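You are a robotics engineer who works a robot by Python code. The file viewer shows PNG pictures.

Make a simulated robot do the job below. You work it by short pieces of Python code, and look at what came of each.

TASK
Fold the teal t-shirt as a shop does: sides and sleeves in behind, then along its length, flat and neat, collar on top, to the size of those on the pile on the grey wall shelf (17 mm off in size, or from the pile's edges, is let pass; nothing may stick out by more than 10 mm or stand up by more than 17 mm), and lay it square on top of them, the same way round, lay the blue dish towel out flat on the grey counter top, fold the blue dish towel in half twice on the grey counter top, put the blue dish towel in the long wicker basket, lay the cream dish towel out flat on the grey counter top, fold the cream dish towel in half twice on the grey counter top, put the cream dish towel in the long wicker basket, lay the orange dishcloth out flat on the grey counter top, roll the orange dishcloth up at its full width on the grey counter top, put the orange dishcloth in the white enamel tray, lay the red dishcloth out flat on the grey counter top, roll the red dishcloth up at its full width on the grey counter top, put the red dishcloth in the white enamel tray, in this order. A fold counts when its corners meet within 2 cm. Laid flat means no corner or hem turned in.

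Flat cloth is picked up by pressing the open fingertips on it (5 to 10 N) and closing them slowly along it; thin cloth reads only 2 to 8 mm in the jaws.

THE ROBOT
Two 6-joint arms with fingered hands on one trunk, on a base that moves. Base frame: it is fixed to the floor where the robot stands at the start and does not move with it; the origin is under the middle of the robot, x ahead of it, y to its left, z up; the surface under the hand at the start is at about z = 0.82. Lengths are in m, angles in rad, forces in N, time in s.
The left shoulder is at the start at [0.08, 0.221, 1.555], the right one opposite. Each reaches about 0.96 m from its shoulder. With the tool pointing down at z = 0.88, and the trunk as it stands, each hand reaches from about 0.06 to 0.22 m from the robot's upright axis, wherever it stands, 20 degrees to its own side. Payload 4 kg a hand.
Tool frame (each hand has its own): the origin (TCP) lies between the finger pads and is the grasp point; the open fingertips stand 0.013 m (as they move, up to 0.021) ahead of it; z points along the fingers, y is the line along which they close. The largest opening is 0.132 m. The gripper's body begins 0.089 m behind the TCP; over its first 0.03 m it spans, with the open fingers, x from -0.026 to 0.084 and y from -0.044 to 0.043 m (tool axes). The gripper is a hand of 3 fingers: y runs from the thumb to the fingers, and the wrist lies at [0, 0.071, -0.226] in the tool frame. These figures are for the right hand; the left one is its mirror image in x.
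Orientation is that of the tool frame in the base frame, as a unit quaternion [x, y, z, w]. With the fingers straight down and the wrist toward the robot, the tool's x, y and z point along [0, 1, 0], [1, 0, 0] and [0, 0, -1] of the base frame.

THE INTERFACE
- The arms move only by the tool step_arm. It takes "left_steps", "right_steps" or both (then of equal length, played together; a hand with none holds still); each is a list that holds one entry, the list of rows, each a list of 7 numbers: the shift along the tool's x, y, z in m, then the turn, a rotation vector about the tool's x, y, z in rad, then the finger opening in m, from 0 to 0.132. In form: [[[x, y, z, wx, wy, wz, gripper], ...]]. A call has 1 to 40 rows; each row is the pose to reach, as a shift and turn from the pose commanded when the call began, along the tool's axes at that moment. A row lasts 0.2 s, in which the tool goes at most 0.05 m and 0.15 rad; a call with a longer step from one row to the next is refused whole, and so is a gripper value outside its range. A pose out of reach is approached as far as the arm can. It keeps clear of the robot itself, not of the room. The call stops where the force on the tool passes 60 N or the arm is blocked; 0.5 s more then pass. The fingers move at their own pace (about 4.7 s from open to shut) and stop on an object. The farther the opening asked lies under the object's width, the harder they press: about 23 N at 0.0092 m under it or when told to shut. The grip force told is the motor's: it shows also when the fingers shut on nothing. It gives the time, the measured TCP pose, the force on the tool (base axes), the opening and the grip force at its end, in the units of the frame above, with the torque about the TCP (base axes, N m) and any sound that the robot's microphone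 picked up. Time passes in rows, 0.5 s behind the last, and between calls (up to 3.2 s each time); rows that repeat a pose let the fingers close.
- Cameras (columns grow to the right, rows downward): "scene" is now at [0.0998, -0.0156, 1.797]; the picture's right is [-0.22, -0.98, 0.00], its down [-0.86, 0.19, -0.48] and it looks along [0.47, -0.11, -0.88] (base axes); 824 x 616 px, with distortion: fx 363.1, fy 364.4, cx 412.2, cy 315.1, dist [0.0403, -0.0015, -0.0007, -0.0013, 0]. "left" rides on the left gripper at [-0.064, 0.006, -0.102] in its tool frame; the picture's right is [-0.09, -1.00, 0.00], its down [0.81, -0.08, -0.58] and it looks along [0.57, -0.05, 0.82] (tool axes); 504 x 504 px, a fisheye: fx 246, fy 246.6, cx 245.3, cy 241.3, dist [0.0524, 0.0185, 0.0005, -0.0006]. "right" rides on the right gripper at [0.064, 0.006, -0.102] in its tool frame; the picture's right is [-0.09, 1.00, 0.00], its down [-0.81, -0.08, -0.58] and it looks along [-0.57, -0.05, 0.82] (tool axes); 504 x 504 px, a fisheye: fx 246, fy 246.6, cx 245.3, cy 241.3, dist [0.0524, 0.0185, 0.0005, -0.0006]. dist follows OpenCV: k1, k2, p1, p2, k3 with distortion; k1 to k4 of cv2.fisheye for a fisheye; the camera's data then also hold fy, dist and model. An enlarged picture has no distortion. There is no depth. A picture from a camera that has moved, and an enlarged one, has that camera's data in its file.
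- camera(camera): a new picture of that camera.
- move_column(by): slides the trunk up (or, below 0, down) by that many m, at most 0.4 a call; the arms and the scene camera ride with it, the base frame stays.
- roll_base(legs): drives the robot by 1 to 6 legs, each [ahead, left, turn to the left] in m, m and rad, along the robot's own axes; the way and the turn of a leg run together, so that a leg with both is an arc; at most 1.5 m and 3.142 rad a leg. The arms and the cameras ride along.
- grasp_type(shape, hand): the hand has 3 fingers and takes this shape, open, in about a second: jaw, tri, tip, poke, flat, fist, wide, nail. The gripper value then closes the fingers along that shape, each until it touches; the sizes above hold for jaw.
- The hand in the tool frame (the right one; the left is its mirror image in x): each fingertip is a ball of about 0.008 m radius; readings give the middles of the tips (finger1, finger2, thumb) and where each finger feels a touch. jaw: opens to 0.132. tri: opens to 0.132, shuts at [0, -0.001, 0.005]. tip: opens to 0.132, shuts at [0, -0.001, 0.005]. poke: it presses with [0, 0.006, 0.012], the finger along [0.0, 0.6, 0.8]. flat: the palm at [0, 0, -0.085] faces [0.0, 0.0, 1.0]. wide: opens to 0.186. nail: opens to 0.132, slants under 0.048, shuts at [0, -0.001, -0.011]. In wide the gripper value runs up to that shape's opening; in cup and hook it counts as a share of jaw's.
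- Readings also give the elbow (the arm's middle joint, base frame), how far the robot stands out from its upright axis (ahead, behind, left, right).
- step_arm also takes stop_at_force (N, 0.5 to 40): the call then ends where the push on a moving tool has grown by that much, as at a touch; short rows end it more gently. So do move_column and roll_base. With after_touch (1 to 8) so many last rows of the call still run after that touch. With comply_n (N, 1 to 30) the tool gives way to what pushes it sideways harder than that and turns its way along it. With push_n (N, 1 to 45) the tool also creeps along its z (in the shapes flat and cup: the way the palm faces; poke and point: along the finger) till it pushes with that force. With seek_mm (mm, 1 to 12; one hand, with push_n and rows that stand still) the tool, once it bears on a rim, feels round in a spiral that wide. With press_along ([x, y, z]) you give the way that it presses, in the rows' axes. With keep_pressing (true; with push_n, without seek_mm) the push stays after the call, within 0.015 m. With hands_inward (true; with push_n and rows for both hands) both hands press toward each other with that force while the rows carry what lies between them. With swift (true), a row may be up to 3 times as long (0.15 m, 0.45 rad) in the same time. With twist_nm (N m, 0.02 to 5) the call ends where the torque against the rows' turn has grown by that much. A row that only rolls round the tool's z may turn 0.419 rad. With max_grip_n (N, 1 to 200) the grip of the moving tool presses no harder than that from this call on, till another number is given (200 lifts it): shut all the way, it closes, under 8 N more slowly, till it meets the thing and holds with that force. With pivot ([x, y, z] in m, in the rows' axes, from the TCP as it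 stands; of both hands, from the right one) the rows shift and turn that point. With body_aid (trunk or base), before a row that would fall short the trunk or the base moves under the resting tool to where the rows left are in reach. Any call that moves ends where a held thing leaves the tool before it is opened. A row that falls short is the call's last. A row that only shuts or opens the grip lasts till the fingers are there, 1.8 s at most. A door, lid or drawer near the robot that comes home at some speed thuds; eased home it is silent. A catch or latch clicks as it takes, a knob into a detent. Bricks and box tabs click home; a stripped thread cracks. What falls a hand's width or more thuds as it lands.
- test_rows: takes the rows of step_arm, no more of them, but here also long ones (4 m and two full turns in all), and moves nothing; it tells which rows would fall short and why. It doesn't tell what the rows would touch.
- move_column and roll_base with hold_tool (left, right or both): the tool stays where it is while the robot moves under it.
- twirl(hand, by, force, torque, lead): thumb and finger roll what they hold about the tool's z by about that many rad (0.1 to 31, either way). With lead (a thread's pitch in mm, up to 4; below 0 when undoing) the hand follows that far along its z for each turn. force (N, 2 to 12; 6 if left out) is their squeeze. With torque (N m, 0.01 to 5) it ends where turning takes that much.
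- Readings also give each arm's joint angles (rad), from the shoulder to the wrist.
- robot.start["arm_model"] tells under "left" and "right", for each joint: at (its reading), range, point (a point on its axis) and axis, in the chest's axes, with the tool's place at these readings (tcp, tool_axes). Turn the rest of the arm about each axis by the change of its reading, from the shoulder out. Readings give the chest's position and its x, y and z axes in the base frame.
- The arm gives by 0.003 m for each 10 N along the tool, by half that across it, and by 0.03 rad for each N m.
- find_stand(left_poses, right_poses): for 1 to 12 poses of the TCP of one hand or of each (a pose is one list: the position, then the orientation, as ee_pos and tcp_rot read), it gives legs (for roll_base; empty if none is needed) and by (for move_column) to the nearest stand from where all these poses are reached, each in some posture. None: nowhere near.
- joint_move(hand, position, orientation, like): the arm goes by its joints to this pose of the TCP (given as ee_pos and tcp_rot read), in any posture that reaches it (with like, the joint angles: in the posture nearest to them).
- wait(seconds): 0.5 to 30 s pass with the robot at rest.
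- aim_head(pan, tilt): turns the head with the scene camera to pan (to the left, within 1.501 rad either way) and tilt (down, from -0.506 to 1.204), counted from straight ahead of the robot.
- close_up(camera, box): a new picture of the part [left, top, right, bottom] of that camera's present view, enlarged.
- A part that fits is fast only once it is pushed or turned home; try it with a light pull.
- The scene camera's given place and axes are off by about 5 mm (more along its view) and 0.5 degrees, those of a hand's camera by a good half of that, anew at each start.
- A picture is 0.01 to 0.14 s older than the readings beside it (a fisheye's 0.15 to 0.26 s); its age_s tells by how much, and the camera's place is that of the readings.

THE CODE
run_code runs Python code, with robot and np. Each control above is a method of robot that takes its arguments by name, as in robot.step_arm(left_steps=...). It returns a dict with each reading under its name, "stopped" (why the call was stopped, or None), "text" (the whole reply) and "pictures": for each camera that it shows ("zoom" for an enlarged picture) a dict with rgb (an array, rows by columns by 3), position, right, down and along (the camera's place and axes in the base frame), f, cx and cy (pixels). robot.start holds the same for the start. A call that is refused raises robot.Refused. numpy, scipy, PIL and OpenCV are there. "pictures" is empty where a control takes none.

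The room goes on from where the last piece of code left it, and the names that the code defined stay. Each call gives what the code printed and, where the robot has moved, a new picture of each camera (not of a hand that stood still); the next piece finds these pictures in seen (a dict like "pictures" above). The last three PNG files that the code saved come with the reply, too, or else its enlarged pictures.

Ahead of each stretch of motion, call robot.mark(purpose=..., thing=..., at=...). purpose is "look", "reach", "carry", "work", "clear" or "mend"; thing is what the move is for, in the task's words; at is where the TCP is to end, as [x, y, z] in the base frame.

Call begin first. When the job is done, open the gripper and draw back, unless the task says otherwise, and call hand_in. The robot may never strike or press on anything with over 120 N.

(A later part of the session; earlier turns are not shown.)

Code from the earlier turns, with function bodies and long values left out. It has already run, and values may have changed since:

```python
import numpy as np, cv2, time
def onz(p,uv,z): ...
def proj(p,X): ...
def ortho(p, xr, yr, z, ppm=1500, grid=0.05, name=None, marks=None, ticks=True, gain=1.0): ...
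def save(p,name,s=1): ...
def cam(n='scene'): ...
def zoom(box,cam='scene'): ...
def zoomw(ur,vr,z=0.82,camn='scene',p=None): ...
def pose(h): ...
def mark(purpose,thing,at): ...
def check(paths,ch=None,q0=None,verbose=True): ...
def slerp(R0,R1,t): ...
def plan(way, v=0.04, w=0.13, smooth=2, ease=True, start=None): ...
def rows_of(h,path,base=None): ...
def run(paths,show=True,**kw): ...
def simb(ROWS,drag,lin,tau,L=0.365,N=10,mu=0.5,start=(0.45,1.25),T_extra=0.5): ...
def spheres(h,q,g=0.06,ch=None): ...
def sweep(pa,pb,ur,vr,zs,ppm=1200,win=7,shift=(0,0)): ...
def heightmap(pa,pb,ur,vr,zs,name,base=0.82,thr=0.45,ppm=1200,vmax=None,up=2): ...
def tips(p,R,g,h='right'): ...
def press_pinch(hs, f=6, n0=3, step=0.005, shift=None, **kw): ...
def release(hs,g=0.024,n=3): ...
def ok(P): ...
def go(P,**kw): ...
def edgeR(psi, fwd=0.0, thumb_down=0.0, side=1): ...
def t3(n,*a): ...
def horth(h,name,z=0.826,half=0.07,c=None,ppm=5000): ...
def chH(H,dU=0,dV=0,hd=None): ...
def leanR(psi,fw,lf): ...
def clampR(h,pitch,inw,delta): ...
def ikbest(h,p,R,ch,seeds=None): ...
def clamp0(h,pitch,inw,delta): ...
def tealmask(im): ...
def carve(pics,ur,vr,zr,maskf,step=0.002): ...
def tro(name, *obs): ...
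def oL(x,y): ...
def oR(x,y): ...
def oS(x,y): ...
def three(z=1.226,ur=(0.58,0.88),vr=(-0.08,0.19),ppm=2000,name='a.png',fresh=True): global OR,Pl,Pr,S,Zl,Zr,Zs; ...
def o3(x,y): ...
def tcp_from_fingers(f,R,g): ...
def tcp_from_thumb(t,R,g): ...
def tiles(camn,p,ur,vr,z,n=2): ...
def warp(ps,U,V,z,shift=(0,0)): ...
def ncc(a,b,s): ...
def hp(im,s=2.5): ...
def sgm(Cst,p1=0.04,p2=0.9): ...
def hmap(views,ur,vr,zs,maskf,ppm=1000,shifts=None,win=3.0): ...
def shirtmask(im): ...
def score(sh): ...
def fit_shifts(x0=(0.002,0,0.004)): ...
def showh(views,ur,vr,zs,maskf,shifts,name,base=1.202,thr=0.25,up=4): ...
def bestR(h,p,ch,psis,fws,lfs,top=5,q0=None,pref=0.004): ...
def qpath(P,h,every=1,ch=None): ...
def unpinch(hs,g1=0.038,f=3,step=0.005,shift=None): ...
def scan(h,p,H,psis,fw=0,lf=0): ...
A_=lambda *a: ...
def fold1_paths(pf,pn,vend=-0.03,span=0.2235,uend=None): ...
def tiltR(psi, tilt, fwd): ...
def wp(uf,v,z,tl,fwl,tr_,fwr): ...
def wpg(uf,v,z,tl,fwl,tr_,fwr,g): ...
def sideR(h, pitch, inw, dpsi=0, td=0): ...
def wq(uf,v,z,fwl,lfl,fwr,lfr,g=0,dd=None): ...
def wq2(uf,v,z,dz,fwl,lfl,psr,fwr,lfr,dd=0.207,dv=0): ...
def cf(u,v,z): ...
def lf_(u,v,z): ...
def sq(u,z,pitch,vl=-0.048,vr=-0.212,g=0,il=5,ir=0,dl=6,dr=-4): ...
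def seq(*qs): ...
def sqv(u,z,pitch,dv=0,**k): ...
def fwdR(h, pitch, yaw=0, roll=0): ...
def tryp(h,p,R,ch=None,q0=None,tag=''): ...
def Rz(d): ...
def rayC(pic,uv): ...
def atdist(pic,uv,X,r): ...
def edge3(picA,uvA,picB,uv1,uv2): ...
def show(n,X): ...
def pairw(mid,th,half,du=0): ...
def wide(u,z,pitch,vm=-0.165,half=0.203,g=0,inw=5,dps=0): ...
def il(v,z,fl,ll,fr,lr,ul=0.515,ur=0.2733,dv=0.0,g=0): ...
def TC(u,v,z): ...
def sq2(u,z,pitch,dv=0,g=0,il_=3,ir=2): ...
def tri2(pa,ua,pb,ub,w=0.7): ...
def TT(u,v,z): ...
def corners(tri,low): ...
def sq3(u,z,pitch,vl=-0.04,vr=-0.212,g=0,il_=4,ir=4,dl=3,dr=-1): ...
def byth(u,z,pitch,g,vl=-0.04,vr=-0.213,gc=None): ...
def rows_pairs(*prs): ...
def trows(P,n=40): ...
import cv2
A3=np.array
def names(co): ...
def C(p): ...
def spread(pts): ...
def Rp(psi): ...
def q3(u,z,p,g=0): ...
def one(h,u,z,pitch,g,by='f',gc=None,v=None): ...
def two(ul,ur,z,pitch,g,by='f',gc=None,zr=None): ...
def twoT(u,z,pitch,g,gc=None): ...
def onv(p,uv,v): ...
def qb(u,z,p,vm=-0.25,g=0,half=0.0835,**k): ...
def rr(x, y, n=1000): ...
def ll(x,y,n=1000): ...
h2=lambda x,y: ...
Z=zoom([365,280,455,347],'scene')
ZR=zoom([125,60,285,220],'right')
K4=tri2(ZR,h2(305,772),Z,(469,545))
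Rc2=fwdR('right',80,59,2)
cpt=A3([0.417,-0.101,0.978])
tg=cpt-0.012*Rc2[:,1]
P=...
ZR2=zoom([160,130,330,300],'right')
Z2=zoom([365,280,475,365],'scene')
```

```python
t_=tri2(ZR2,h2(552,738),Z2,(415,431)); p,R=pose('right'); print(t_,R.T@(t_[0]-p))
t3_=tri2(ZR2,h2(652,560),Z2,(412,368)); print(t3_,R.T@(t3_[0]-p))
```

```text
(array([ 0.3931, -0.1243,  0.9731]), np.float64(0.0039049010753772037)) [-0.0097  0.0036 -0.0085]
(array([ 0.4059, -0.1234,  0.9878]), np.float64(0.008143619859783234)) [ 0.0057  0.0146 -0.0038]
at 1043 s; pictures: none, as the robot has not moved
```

```python
print(onz(Z,(469,545),0.9636),onz(Z2,(415,431),0.9636))
t_=tri2(ZR2,h2(552,738),ZR,h2(305,772)); print(t_,R.T@(t_[0]-p))
for z in [0.955,0.9636,0.97,0.975]: print(z,onz(ZR2,h2(552,738),z),onz(Z2,(415,431),z))
print(proj(Z2,A3(tips(p,R,0.037))))
```

```text
[ 0.4014 -0.1152  0.9636] [ 0.4002 -0.125   0.9636]
(array([ 0.3958, -0.1204,  0.9674]), np.float64(0.004432869464050454)) [-0.0146  0.0038 -0.0029]
0.955 [ 0.4001 -0.1107  0.955 ] [ 0.4039 -0.1255  0.955 ]
0.9636 [ 0.3962 -0.1173  0.9636] [ 0.4002 -0.125   0.9636]
0.97 [ 0.3933 -0.1222  0.97  ] [ 0.3974 -0.1246  0.97  ]
0.975 [ 0.391 -0.126  0.975] [ 0.3953 -0.1243  0.975 ]
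[[398.0112 337.6448]
 [409.3534 371.2046]
 [335.09   495.0974]]
at 1043 s; pictures: none, as the robot has not moved
```

```python
p0=pose('right')[0]
pa=p0+0.013*Rc2[:,2]+0.003*Rc2[:,0]+0.002*Rc2[:,1]
W=[(p0+0.006*Rc2[:,2]+0.002*Rc2[:,0]+0.002*Rc2[:,1],Rc2,0.036),(pa,Rc2,0.036)]+[(pa+Rc2[:,1]*min(0.010,0.002*(i+1)),Rc2,0.0) for i in range(10)]
run({'right':W})
ZR2=zoom([160,130,330,300],'right'); save(cv2.resize(ZR2['rgb'],None,fx=1.5,fy=1.5,interpolation=cv2.INTER_CUBIC),'b.png')
Z2=zoom([365,280,475,365],'scene'); save(Z2['rgb'],'a.png')
```

```text
left [ 0.4799 -0.0802  1.37  ] psi 136 z [ 0.61 -0.79  0.04] F [-0.4 -1.8 -0.3] w 0.0 g 9.1 q [-0.07  0.11  2.5   0.59 -1.81 -0.37]
right [ 0.4121 -0.1081  0.9825] psi -31 z [ 0.51  0.84 -0.17] F [1.3 0.9 4.2] w 0.0 g 8.6 q [ 0.03 -0.05  1.36  1.34 -1.8  -0.22]
chest [-0.0396 -0.068   1.526 ] hd -5.1 t 1047.2 stopped None
at 1048 s; pictures: scene, right, b.png, a.png
```

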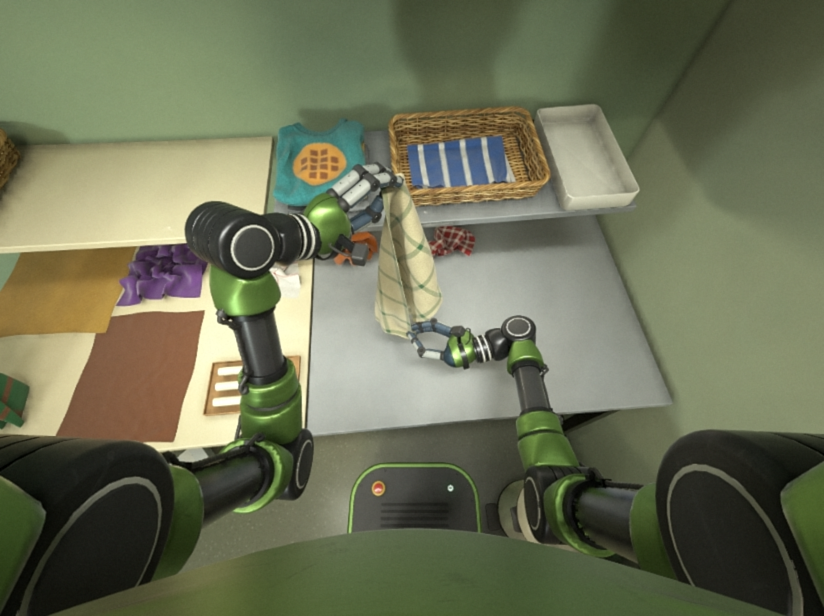

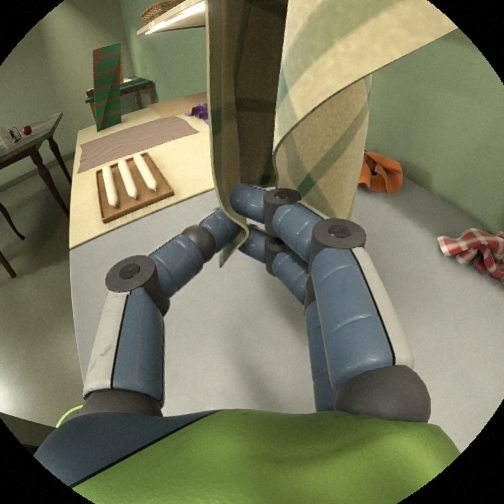

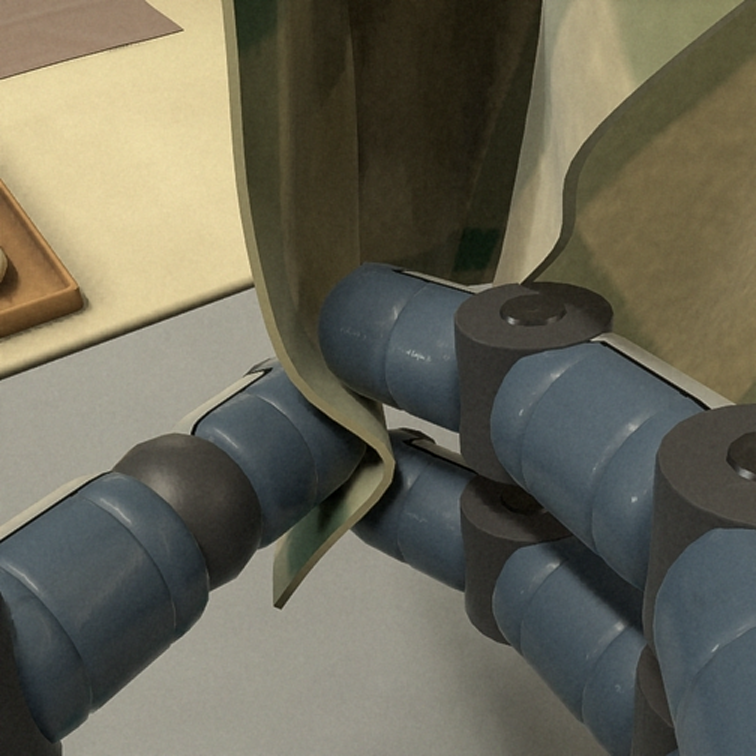

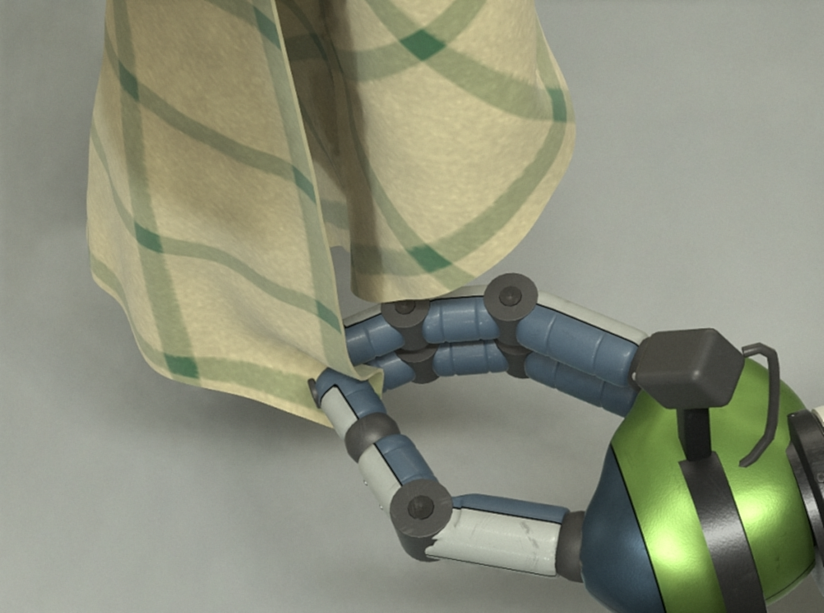

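```python
pl,Rl=pose('left'); pr_,Rr=pose('right')
mid0=(pl+pr_)/2; d0=(pl-pr_); h0=np.linalg.norm(d0)/2; d0/=2*h0
wq_=wide(0.49,1.18,72,half=0.192)
mid1=A3([0.49,-0.165,1.18]); d1=A3([0,1.,0])
Wl=[];Wr=[]
for s in [0.25,0.5,0.75,1.0]:
    om=np.arccos(d0@d1); d_=(np.sin((1-s)*om)*d0+np.sin(s*om)*d1)/np.sin(om)
    m=mid0+(mid1-mid0)*s+A3([0,-0.02,0.0])*np.sin(np.pi*s); hh=h0+(0.192-h0)*s-0.008*np.sin(np.pi*s)
    Wl.append((m+hh*d_,slerp(Rl,wq_['left'][1],s),0)); Wr.append((m-hh*d_,slerp(Rr,wq_['right'][1],min(1,s*1.15)),0))
P=plan({'left':Wl,'right':Wr},v=0.022,w=0.11); print(len(P['left']),max(np.linalg.norm(a[0]-b[0]) for a,b in zip(P['left'],P['right'])))
check(P); trows(P);
```

```text
19 0.3922216488050138
 chk left n 19 err 0.0001 [] jmargin 0.01 dq 0.07 clear 0.097 fknuckle/shelf@18 q [-0.3  -0.21  2.39 -0.14 -1.64  0.27]
 chk right n 19 err 0.0001 [] jmargin 0.17 dq 0.08 clear 0.089 fknuckle/shelf@15 q [ 0.2  -0.12  2.31  0.22 -1.66 -0.28]
 arms apart 0.227 cam/cam@18
every row is in reach
left fingertips at the last pose, as now bent (base frame): [[0.469, 0.158, 1.184], [0.464, 0.182, 1.183], [0.463, 0.169, 1.175]]
right fingertips at the last pose, as now bent (base frame): [[0.574, -0.183, 1.182], [0.583, -0.206, 1.181], [0.575, -0.196, 1.171]]
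at 1049 s; pictures: scene
```

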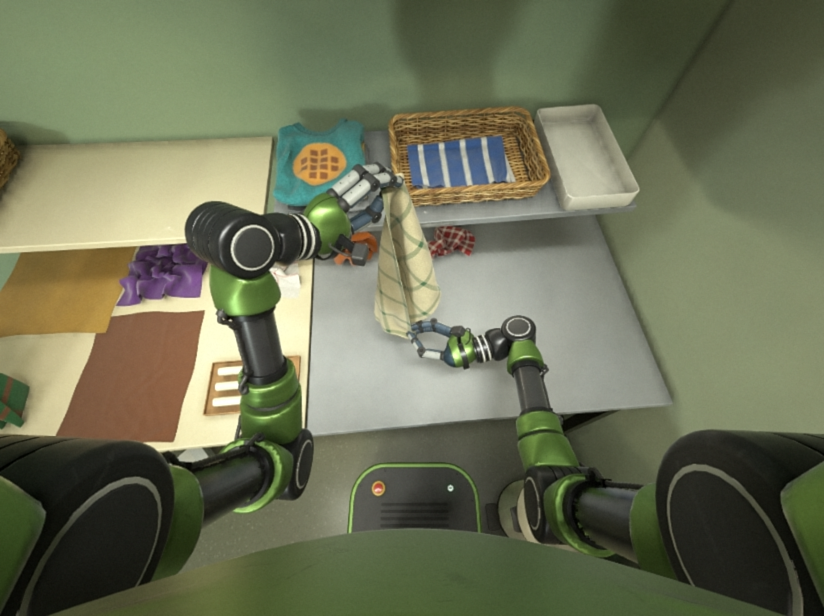

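```python
mark('work','cream dish towel',[0.49,0.027,1.18])
run(P)
S=cam(); Z=zoom([320,215,570,335],'scene'); save(Z['rgb'],'a.png')
```

```text
left [0.4895 0.0268 1.1803] psi -1 z [ 0.95 -0.09 -0.31] F [-0.8 -0.6  0.2] w 0.0 g 8.6 q [-0.3  -0.21  2.4  -0.14 -1.65  0.26]
right [ 0.4906 -0.3558  1.1812] psi 0 z [ 0.95  0.09 -0.31] F [-1.1  1.5 -1.8] w 0.0 g 9.1 q [ 0.19 -0.13  2.32  0.22 -1.66 -0.28]
chest [-0.0403 -0.0682  1.526 ] hd -5.1 t 1053.8 stopped None
at 1054 s; pictures: scene, right, left, a.png
```

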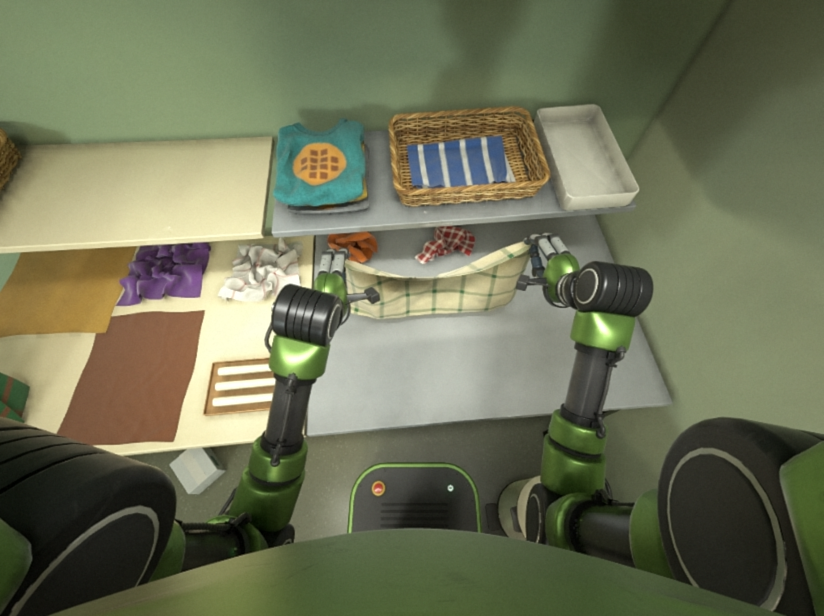

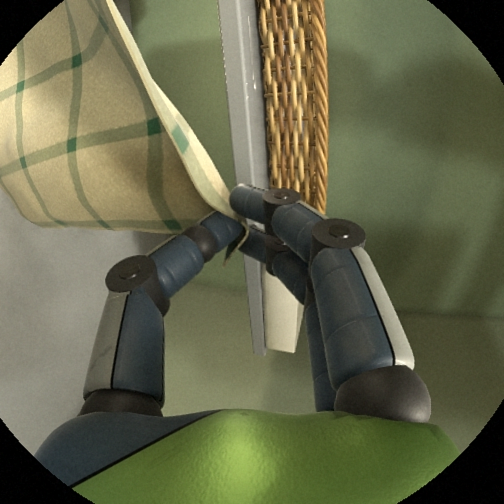

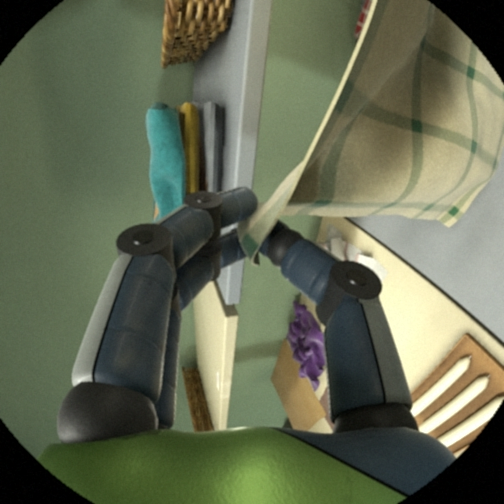

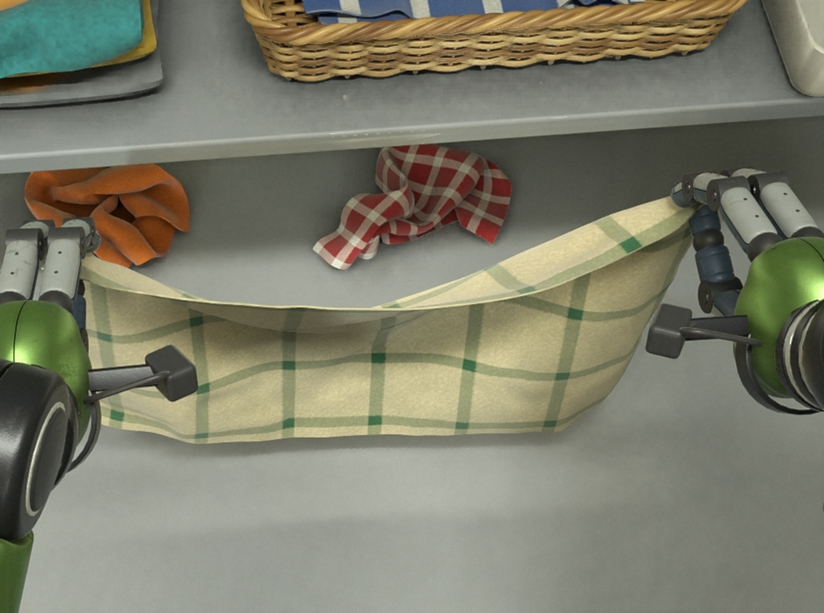

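```python
L=cam('left'); R_=cam('right')
print('r1',tri2(R_,(180,138),Z,(630,244)))
print('r row2',tri2(R_,(154,127),Z,(574,313)),tri2(R_,(77,61),Z,(469,365)),tri2(R_,(72,145),Z,(562,376)))
print('l bottom',tri2(L,(455,210),Z,(118,415)))
for v in [-0.155,-0.165]:
    X=onv(Z,(392,306),v); print(X)
for u in [0.46,0.47,0.48]:
    o=A3(Z['position']); d_=onz(Z,(392,306),0.7)-o; print(u,o+d_*(u-o[0])/d_[0])
```

```text
r1 (array([ 0.4808, -0.3111,  1.1604]), np.float64(0.005608097257437251))
r row2 (array([ 0.4536, -0.2946,  1.1599]), np.float64(0.03545822149820878)) (array([ 0.5073, -0.2396,  1.0483]), np.float64(0.0469051011947144)) (array([ 0.4833, -0.2993,  1.0573]), np.float64(0.04152918632754331))
l bottom (array([0.4875, 0.0207, 0.9813]), np.float64(0.007770334135983698))
[ 0.414  -0.155   1.2169]
[ 0.4598 -0.165   1.1469]
0.46 [ 0.46   -0.165   1.1466]
0.47 [ 0.47   -0.1672  1.1314]
0.48 [ 0.48   -0.1694  1.1161]
at 1057 s; pictures: none, as the robot has not moved
```

```python
W=seq(wide(0.505,1.13,72,half=0.198),wide(0.527,1.075,72,half=0.200))
P=plan(W,v=0.012)
mark('work','cream dish towel',[0.527,0.035,1.075])
go(P)
S=cam(); Z=zoom([320,235,570,345],'scene'); save(Z['rgb'],'a.png')
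```

```text
chk left n 12 err 0.0001 [] jmargin 0.18 dq 0.04 clear 0.041 fknuckle/shelf@11 q [-0.22 -0.22  2.08 -0.1  -1.31  0.24]
 chk right n 12 err 0.0001 [] jmargin 0.26 dq 0.04 clear 0.041 fknuckle/shelf@11 q [ 0.19 -0.12  1.98  0.22 -1.34 -0.34]
 arms apart 0.227 cam/cam@0
left [0.5271 0.0346 1.0749] psi 1 z [ 0.95 -0.08 -0.3 ] F [-0.4 -0.5  0.6] w 0.0 g 8.9 q [-0.23 -0.23  2.08 -0.1  -1.3   0.25]
right [ 0.5267 -0.3656  1.0751] psi 0 z [ 0.95  0.09 -0.3 ] F [-1.   1.5 -0.8] w 0.0 g 9.0 q [ 0.19 -0.13  1.99  0.22 -1.34 -0.35]
chest [-0.04   -0.0682  1.526 ] hd -5.1 t 1059.9 stopped None
at 1060 s; pictures: scene, right, left, a.png
```

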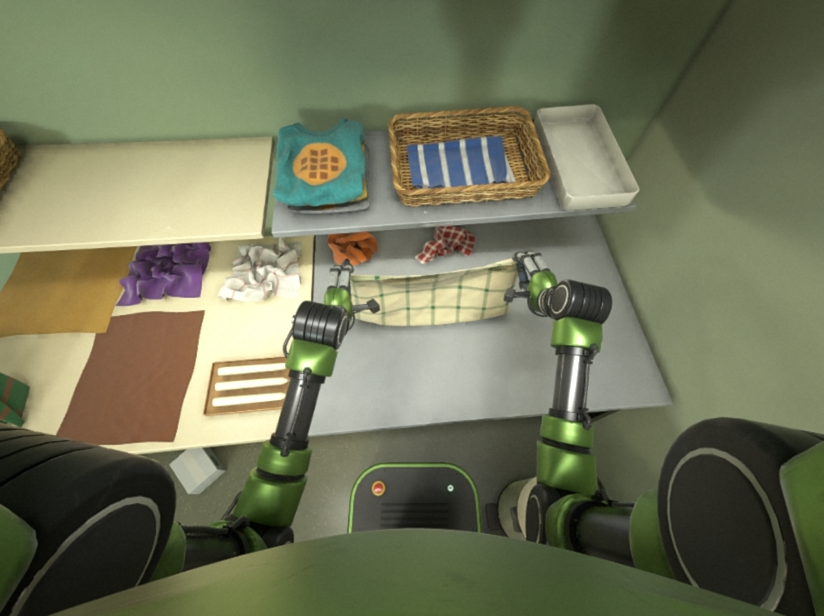

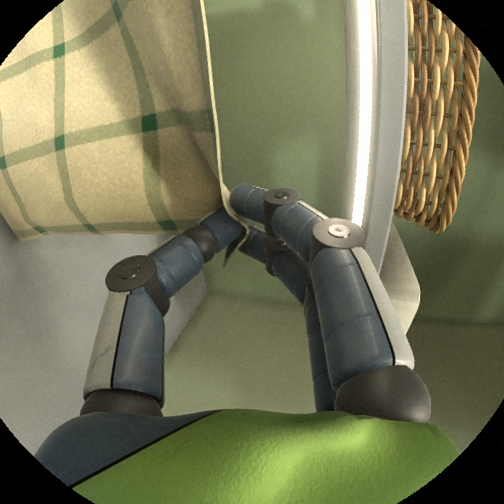

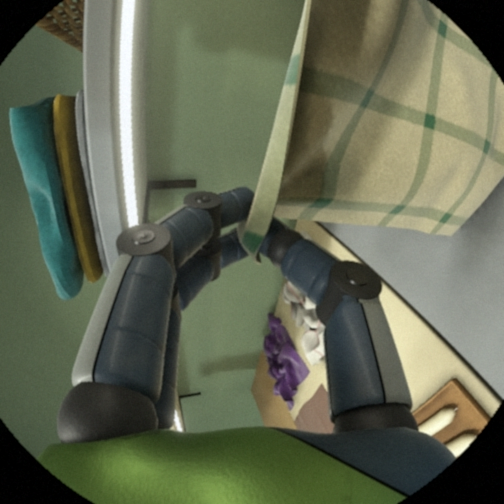

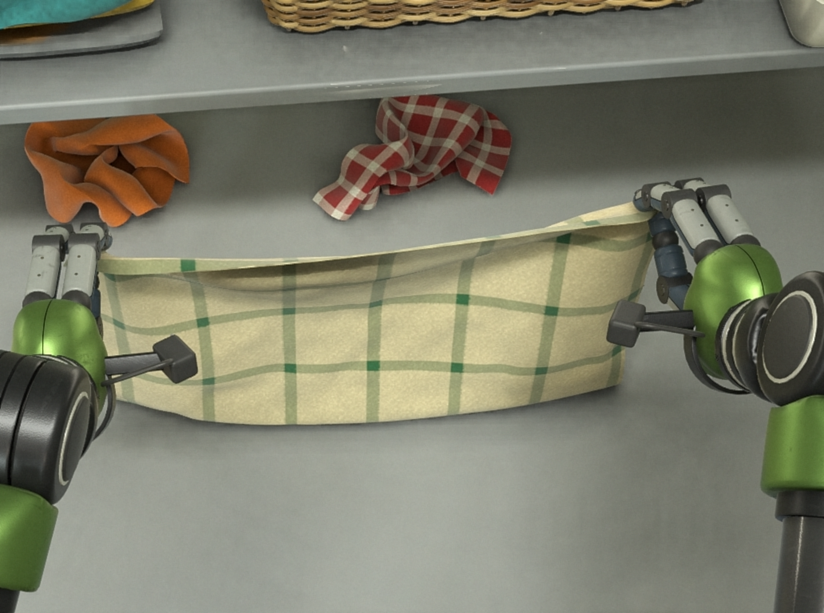

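```python
hf=0.2005
W=seq(wide(0.49,1.04,68,half=hf),wide(0.425,0.98,58,half=hf),wide(0.345,0.908,48,half=hf),wide(0.274,0.858,41,half=hf))
P=plan(W,v=0.016); check(P); trows(P);
```

```text
chk left n 23 err 0.0000 [] jmargin 0.49 dq 0.03 clear 0.014 tknuckle/counter@22 q [-0.54 -0.57  1.91  0.05 -1.29  0.56]
 chk right n 23 err 0.0000 [] jmargin 0.57 dq 0.02 clear 0.014 tknuckle/counter@22 q [ 0.42 -0.49  1.86  0.07 -1.4  -0.58]
 arms apart 0.243 cam/cam@0
right hand would fall short: row 16, 17, 18, 19, 20, 21, 22, 23 (row 16: the arm would meet the robot's body; short by 0.005 m and 0.0 rad; no clear posture reaches the last pose from here; it does with the base 0.0 m ahead and 0.1 to the left; it does with the tool turned by [-0.087, 0.244, 0.017] rad about the base axes; with body_aid the robot looks for a place from which the rows are in reach)
left fingertips at the last pose, as now bent (base frame): [[0.261, 0.105, 0.858], [0.255, 0.128, 0.856], [0.251, 0.115, 0.852]]
right fingertips at the last pose, as now bent (base frame): [[0.369, -0.256, 0.856], [0.377, -0.279, 0.855], [0.365, -0.27, 0.85]]
at 1061 s; pictures: scene
```

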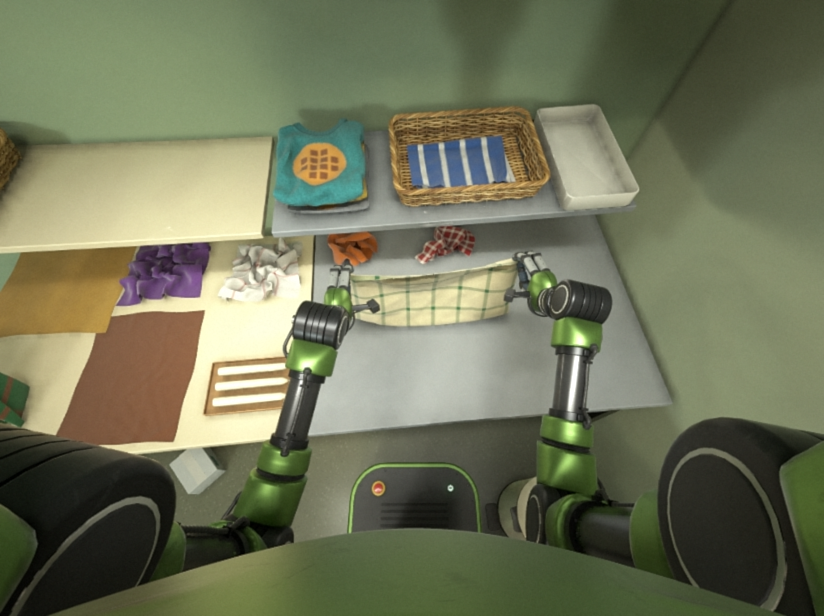

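```python
def wide2(u,z,pl_,pr2,half=hf,g=0,vm=-0.165,inw=5):
    return {'left':wide(u,z,pl_,vm=vm,half=half,g=g)['left'],'right':wide(u,z,pr2,vm=vm,half=half,g=g,inw=inw)['right']}
for a_,b_,c_,inw in [(52,38,27,5),(50,34,22,5),(52,38,27,20),(52,38,27,-10)]:
    W=seq(wide2(0.49,1.04,68,66),wide2(0.425,0.98,58,a_),wide2(0.345,0.908,46,b_,inw=inw),wide2(0.274,0.856,36,c_,inw=inw))
    P=plan(W,v=0.016); print(a_,b_,c_,inw,robot.test_rows(right_steps=[rows_of('right',P['right'])])['text'][:140])
```

```text
52 38 27 5 every row is in reach
right fingertips at the last pose, as now bent (base frame): [[0.368, -0.257, 0.853], [0.376, -0.279, 0.851], [0.363, 
50 34 22 5 every row is in reach
right fingertips at the last pose, as now bent (base frame): [[0.368, -0.257, 0.853], [0.375, -0.279, 0.851], [0.362, 
52 38 27 20 every row is in reach
right fingertips at the last pose, as now bent (base frame): [[0.366, -0.256, 0.856], [0.376, -0.277, 0.849], [0.362, 
52 38 27 -10 every row is in reach
right fingertips at the last pose, as now bent (base frame): [[0.37, -0.258, 0.85], [0.375, -0.281, 0.854], [0.363, -0
at 1061 s; pictures: scene
```

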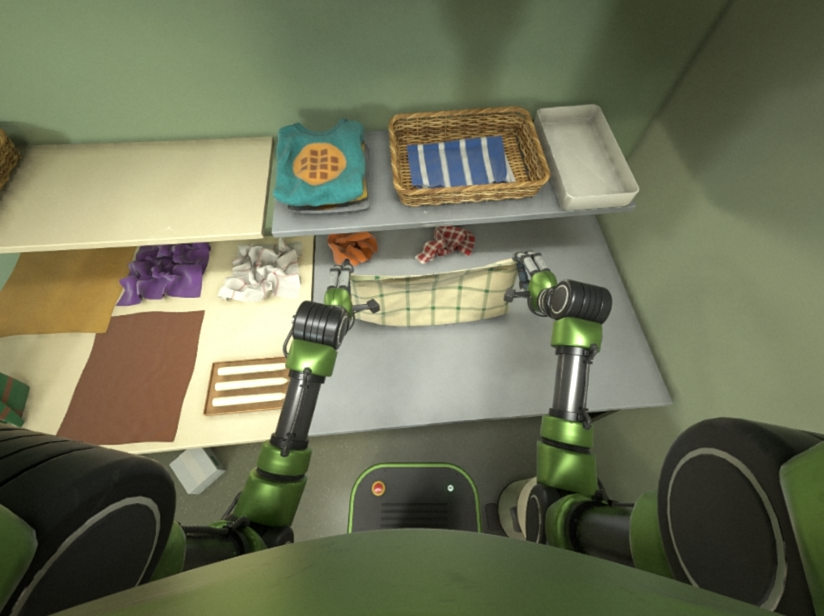

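```python
for a_,b_,c_ in [(56,45,36),(55,43,33),(54,41,30),(52,38,27)]:
    W=seq(wide2(0.49,1.04,68,66),wide2(0.425,0.98,58,a_),wide2(0.345,0.908,48,b_),wide2(0.276,0.857,41,c_))
    P=plan(W,v=0.016); t_=robot.test_rows(right_steps=[rows_of('right',P['right'])])['text']
    print(a_,b_,c_,t_[:60])
    if t_.startswith('every'): break
mark('work','cream dish towel',[0.276,0.035,0.857])
go(P)
S=cam(); Zs=zoomw((0.2,0.62),(-0.43,0.1),0.825,p=S); ortho(Zs,(0.2,0.64),(-0.43,0.1),0.823,1700,name='a.png')
```

```text
56 45 36 right hand would fall short: row 18, 19, 20, 21, 22, 23 (row
55 43 33 right hand would fall short: row 20, 21, 22, 23 (row 20: the
54 41 30 every row is in reach
right fingertips at the last pose, as 
 chk left n 23 err 0.0000 [] jmargin 0.49 dq 0.03 clear 0.012 tknuckle/counter@22 q [-0.53 -0.57  1.9   0.05 -1.29  0.55]
 chk right n 23 err 0.0000 [] jmargin 0.37 dq 0.02 clear 0.024 tknuckle/counter@22 q [ 0.32 -0.39  1.84 -0.01 -1.64 -0.46]
 arms apart 0.243 cam/cam@0
left [0.2763 0.0371 0.8575] psi -0 z [ 0.65 -0.09 -0.75] F [ 0.  -0.6  0. ] w 0.0 g 9.0 q [-0.53 -0.57  1.91  0.04 -1.29  0.55]
right [ 0.2773 -0.3651  0.8596] psi 0 z [ 0.5   0.08 -0.86] F [-0.2  1.5 -0.4] w 0.0 g 9.1 q [ 0.31 -0.4   1.86 -0.01 -1.64 -0.44]
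chest [-0.0417 -0.0676  1.526 ] hd -5.1 t 1066.6 stopped None
at 1067 s; pictures: scene, right, left, a.png
```

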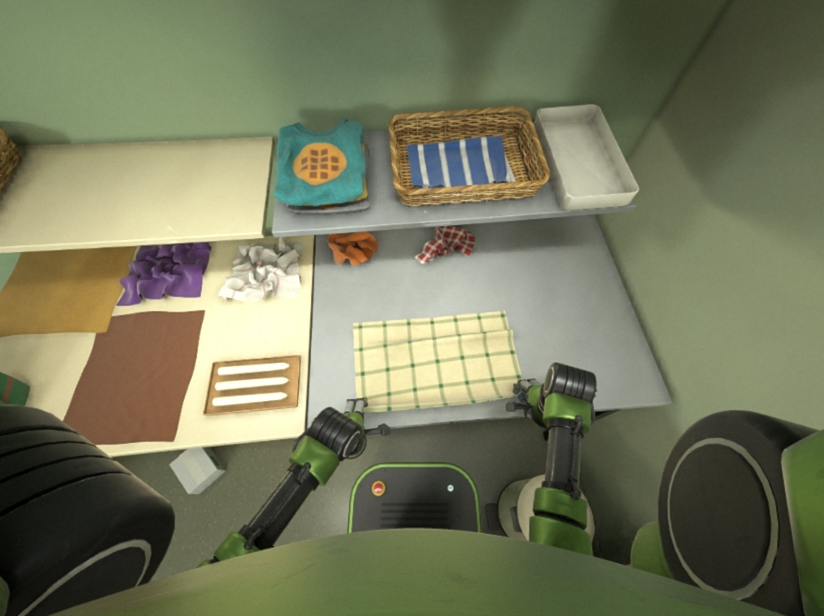

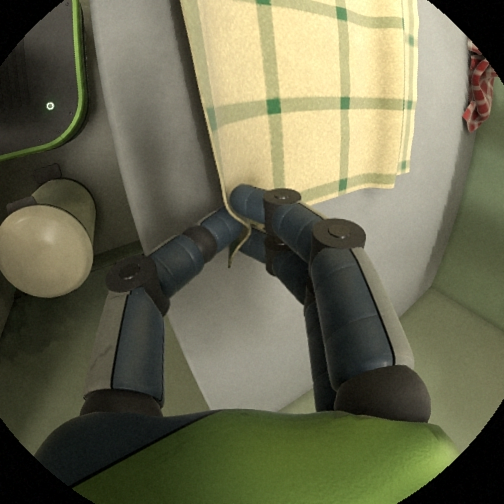

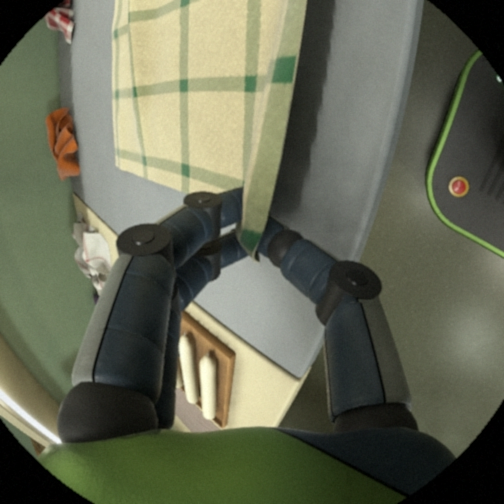

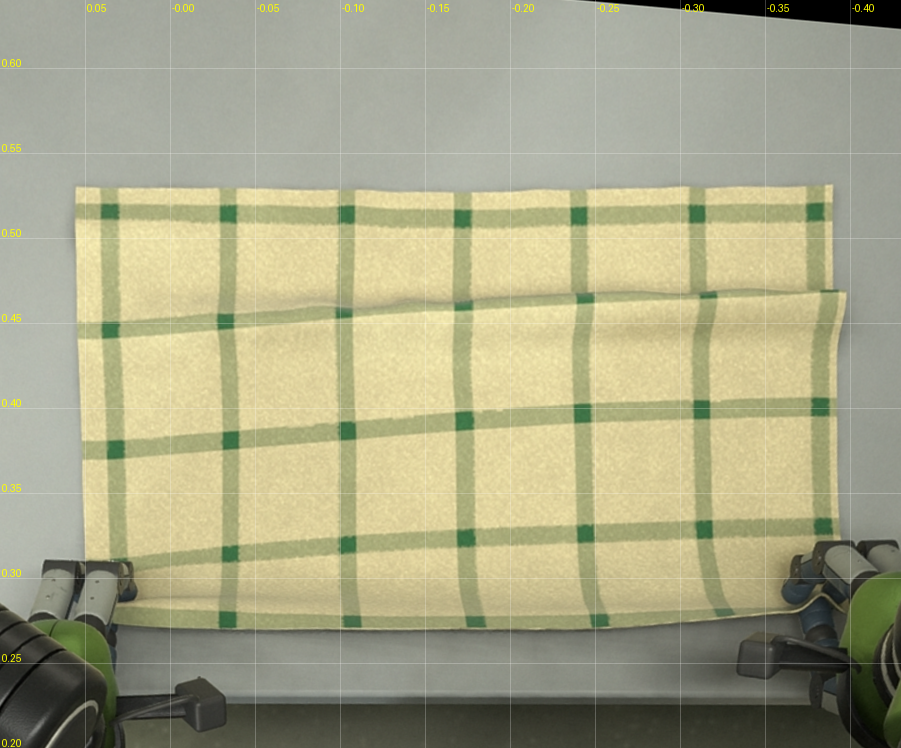

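```python
W1=seq(wide2(0.31,0.94,48,40),wide2(0.40,1.04,60,56),wide2(0.49,1.125,72,72),wide2(0.535,1.133,75,75),wide2(0.562,1.106,76,76))
P1=plan(W1,v=0.022); check(P1); print(robot.test_rows(right_steps=[rows_of('right',P1['right'])])['text'][:80])
mark('mend','cream dish towel',[0.562,0.035,1.106])
run(P1)
S=cam(); Z=zoom([320,215,570,335],'scene'); save(Z['rgb'],'a.png')
```

```text
chk left n 22 err 0.0001 [] jmargin 0.29 dq 0.06 clear 0.010 fknuckle/shelf@21 q [-0.2  -0.14  2.05 -0.11 -1.29  0.21]
 chk right n 22 err 0.0000 [] jmargin 0.33 dq 0.06 clear 0.010 fknuckle/shelf@21 q [ 0.17 -0.04  1.95  0.22 -1.32 -0.33]
 arms apart 0.244 cam/cam@20
right hand would fall short: row 2, 3, 4, 5, 6, 7, 8, 9, 10, 11, 12, 13, 14, 15,
left [0.2841 0.0365 0.8765] psi -0 z [ 0.67 -0.09 -0.73] F [ 0.2 -1.  -0.5] w 0.0 g 9.2 q [-0.52 -0.58  1.96  0.03 -1.31  0.54]
right [ 0.2789 -0.3652  0.8638] psi -0 z [ 0.51  0.08 -0.86] F [-0.3  0.8 -0.8] w 0.0 g 8.7 q [ 0.32 -0.4   1.87 -0.   -1.65 -0.45]
chest [-0.0417 -0.0677  1.526 ] hd -5.1 t 1067.4 stopped None
at 1067 s; pictures: scene, right, left, a.png
```

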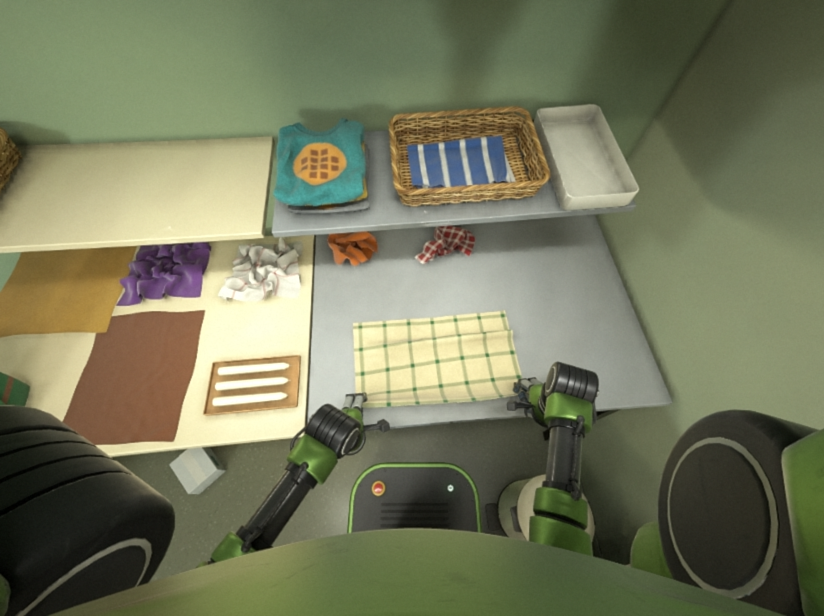

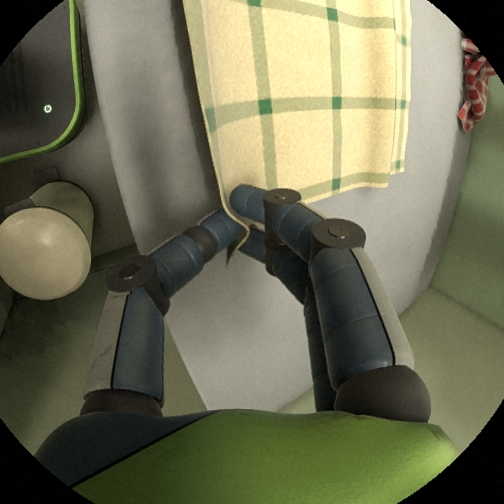

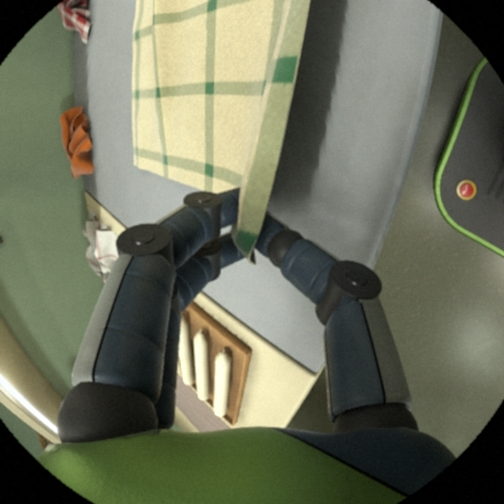

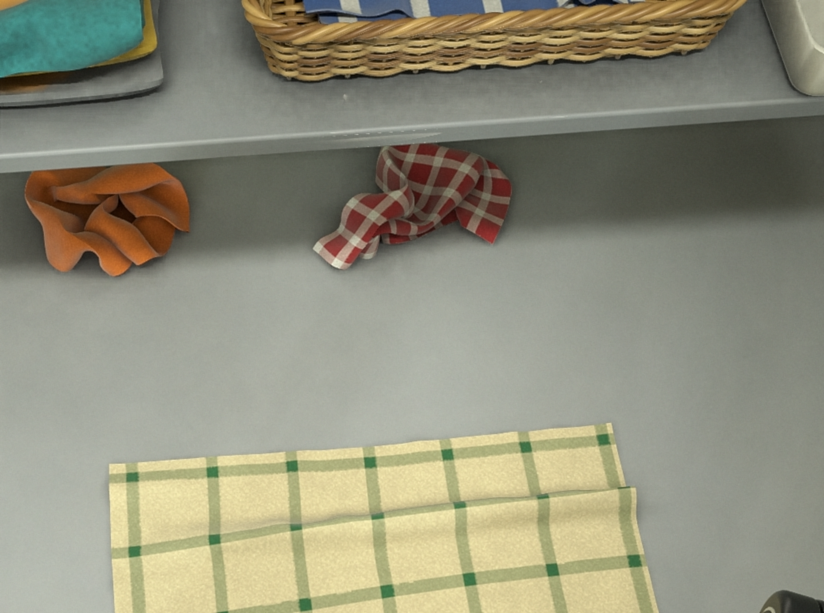

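```python
def reach_ok(P,n=40,verbose=True):
    kw={}
    for h in P:
        pp=P[h]
        if len(pp)>n:
            idx=np.unique(np.round(np.linspace(0,len(pp)-1,n)).astype(int)); pp=[pp[i] for i in idx]
        kw[h+'_steps']=[rows_of(h,pp)]
    t_=robot.test_rows(**kw)['text']
    good=t_.startswith('every')
    if not good and verbose: print(t_[:330])
    return good
def gos(P,**kw):
    check(P)
    if reach_ok(P): run(P,**kw); return True
    print('NOT RUN'); return False
for a_,b_ in [(36,52),(32,48),(28,44)]:
    W1=seq(wide2(0.325,0.935,48,a_),wide2(0.41,1.035,60,b_),wide2(0.49,1.125,72,70),wide2(0.535,1.133,75,75),wide2(0.562,1.106,76,76))
    P1=plan(W1,v=0.022)
    if reach_ok(P1): break
print(a_,b_)
gos(P1)
S=cam(); Z=zoom([320,215,570,335],'scene'); save(Z['rgb'],'a.png')
```

```text
36 52
 chk left n 22 err 0.0001 [] jmargin 0.29 dq 0.06 clear 0.010 fknuckle/shelf@21 q [-0.2  -0.14  2.05 -0.11 -1.29  0.21]
 chk right n 22 err 0.0000 [] jmargin 0.25 dq 0.06 clear 0.010 fknuckle/shelf@21 q [ 0.17 -0.04  1.95  0.22 -1.32 -0.33]
 arms apart 0.244 cam/cam@20
left [0.5608 0.0343 1.1074] psi 0 z [ 0.97 -0.09 -0.24] F [-0.4 -0.7  0.6] w 0.0 g 9.1 q [-0.2  -0.16  2.08 -0.1  -1.3   0.2 ]
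right [ 0.5622 -0.3645  1.106 ] psi 1 z [ 0.97  0.09 -0.24] F [-1.3  1.5 -0.6] w 0.0 g 8.5 q [ 0.17 -0.05  1.97  0.22 -1.32 -0.33]
chest [-0.0398 -0.0682  1.526 ] hd -5.1 t 1073.1 stopped None
at 1074 s; pictures: scene, right, left, a.png
```

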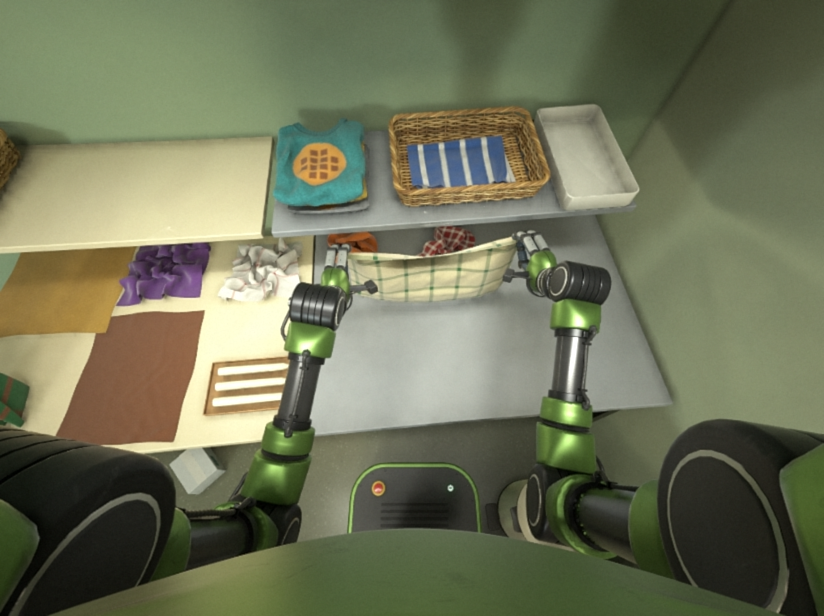

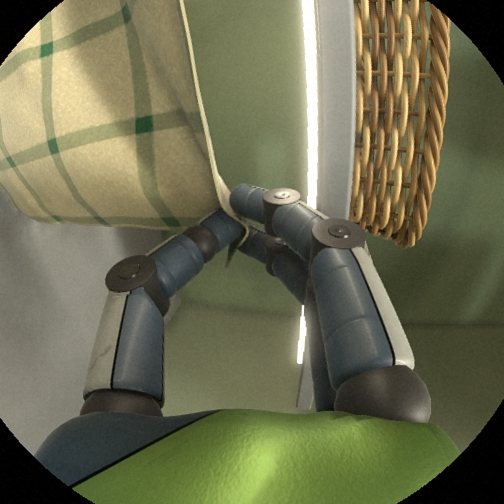

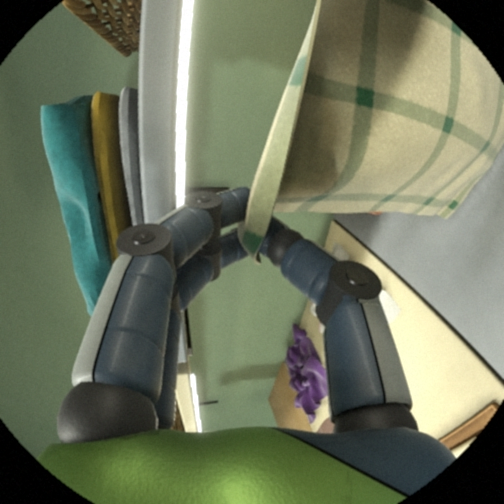

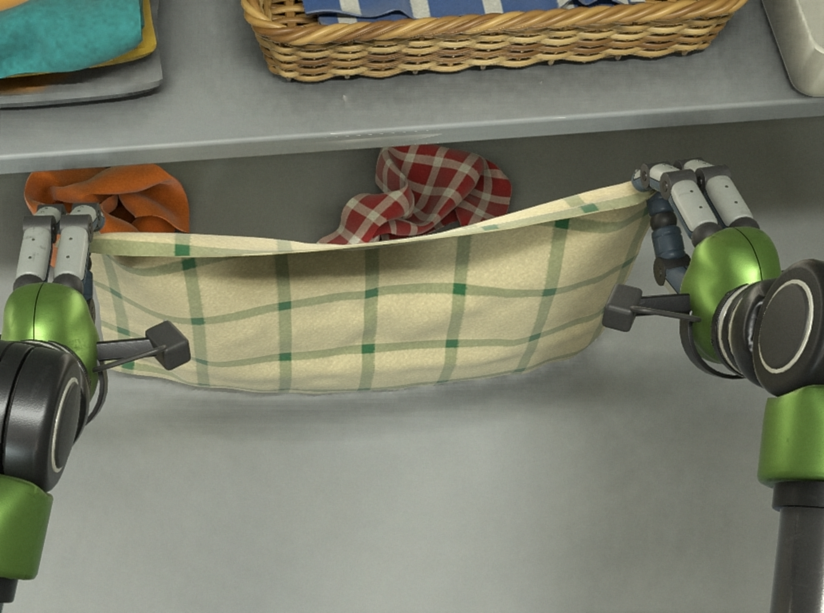

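```python
hf=0.2015
W=seq(wide2(0.52,1.083,71,70,half=hf),wide2(0.435,1.003,58,54,half=hf),wide2(0.348,0.917,48,41,half=hf),wide2(0.279,0.856,41,30,half=hf))
P=plan(W,v=0.016)
mark('work','cream dish towel',[0.279,0.036,0.856])
gos(P)
S=cam(); Zs=zoomw((0.2,0.62),(-0.43,0.1),0.825,p=S); ortho(Zs,(0.2,0.64),(-0.43,0.1),0.823,1700,name='a.png')
```

```text
chk left n 26 err 0.0000 [] jmargin 0.44 dq 0.03 clear 0.011 tknuckle/counter@25 q [-0.52 -0.56  1.9   0.05 -1.29  0.54]
 chk right n 26 err 0.0000 [] jmargin 0.37 dq 0.03 clear 0.013 fknuckle/shelf@0 q [ 0.32 -0.38  1.83 -0.01 -1.64 -0.46]
 arms apart 0.243 cam/cam@0
left [0.2796 0.0357 0.8556] psi 0 z [ 0.65 -0.08 -0.75] F [-0.3 -0.5  0.1] w 0.0 g 8.9 q [-0.53 -0.56  1.9   0.04 -1.28  0.55]
right [ 0.2788 -0.3669  0.8569] psi -0 z [ 0.5   0.09 -0.86] F [ 0.7  1.5 -0.4] w 0.0 g 9.0 q [ 0.32 -0.39  1.84 -0.01 -1.64 -0.46]
chest [-0.0416 -0.0677  1.526 ] hd -5.1 t 1080.7 stopped None
at 1081 s; pictures: scene, right, left, a.png
```

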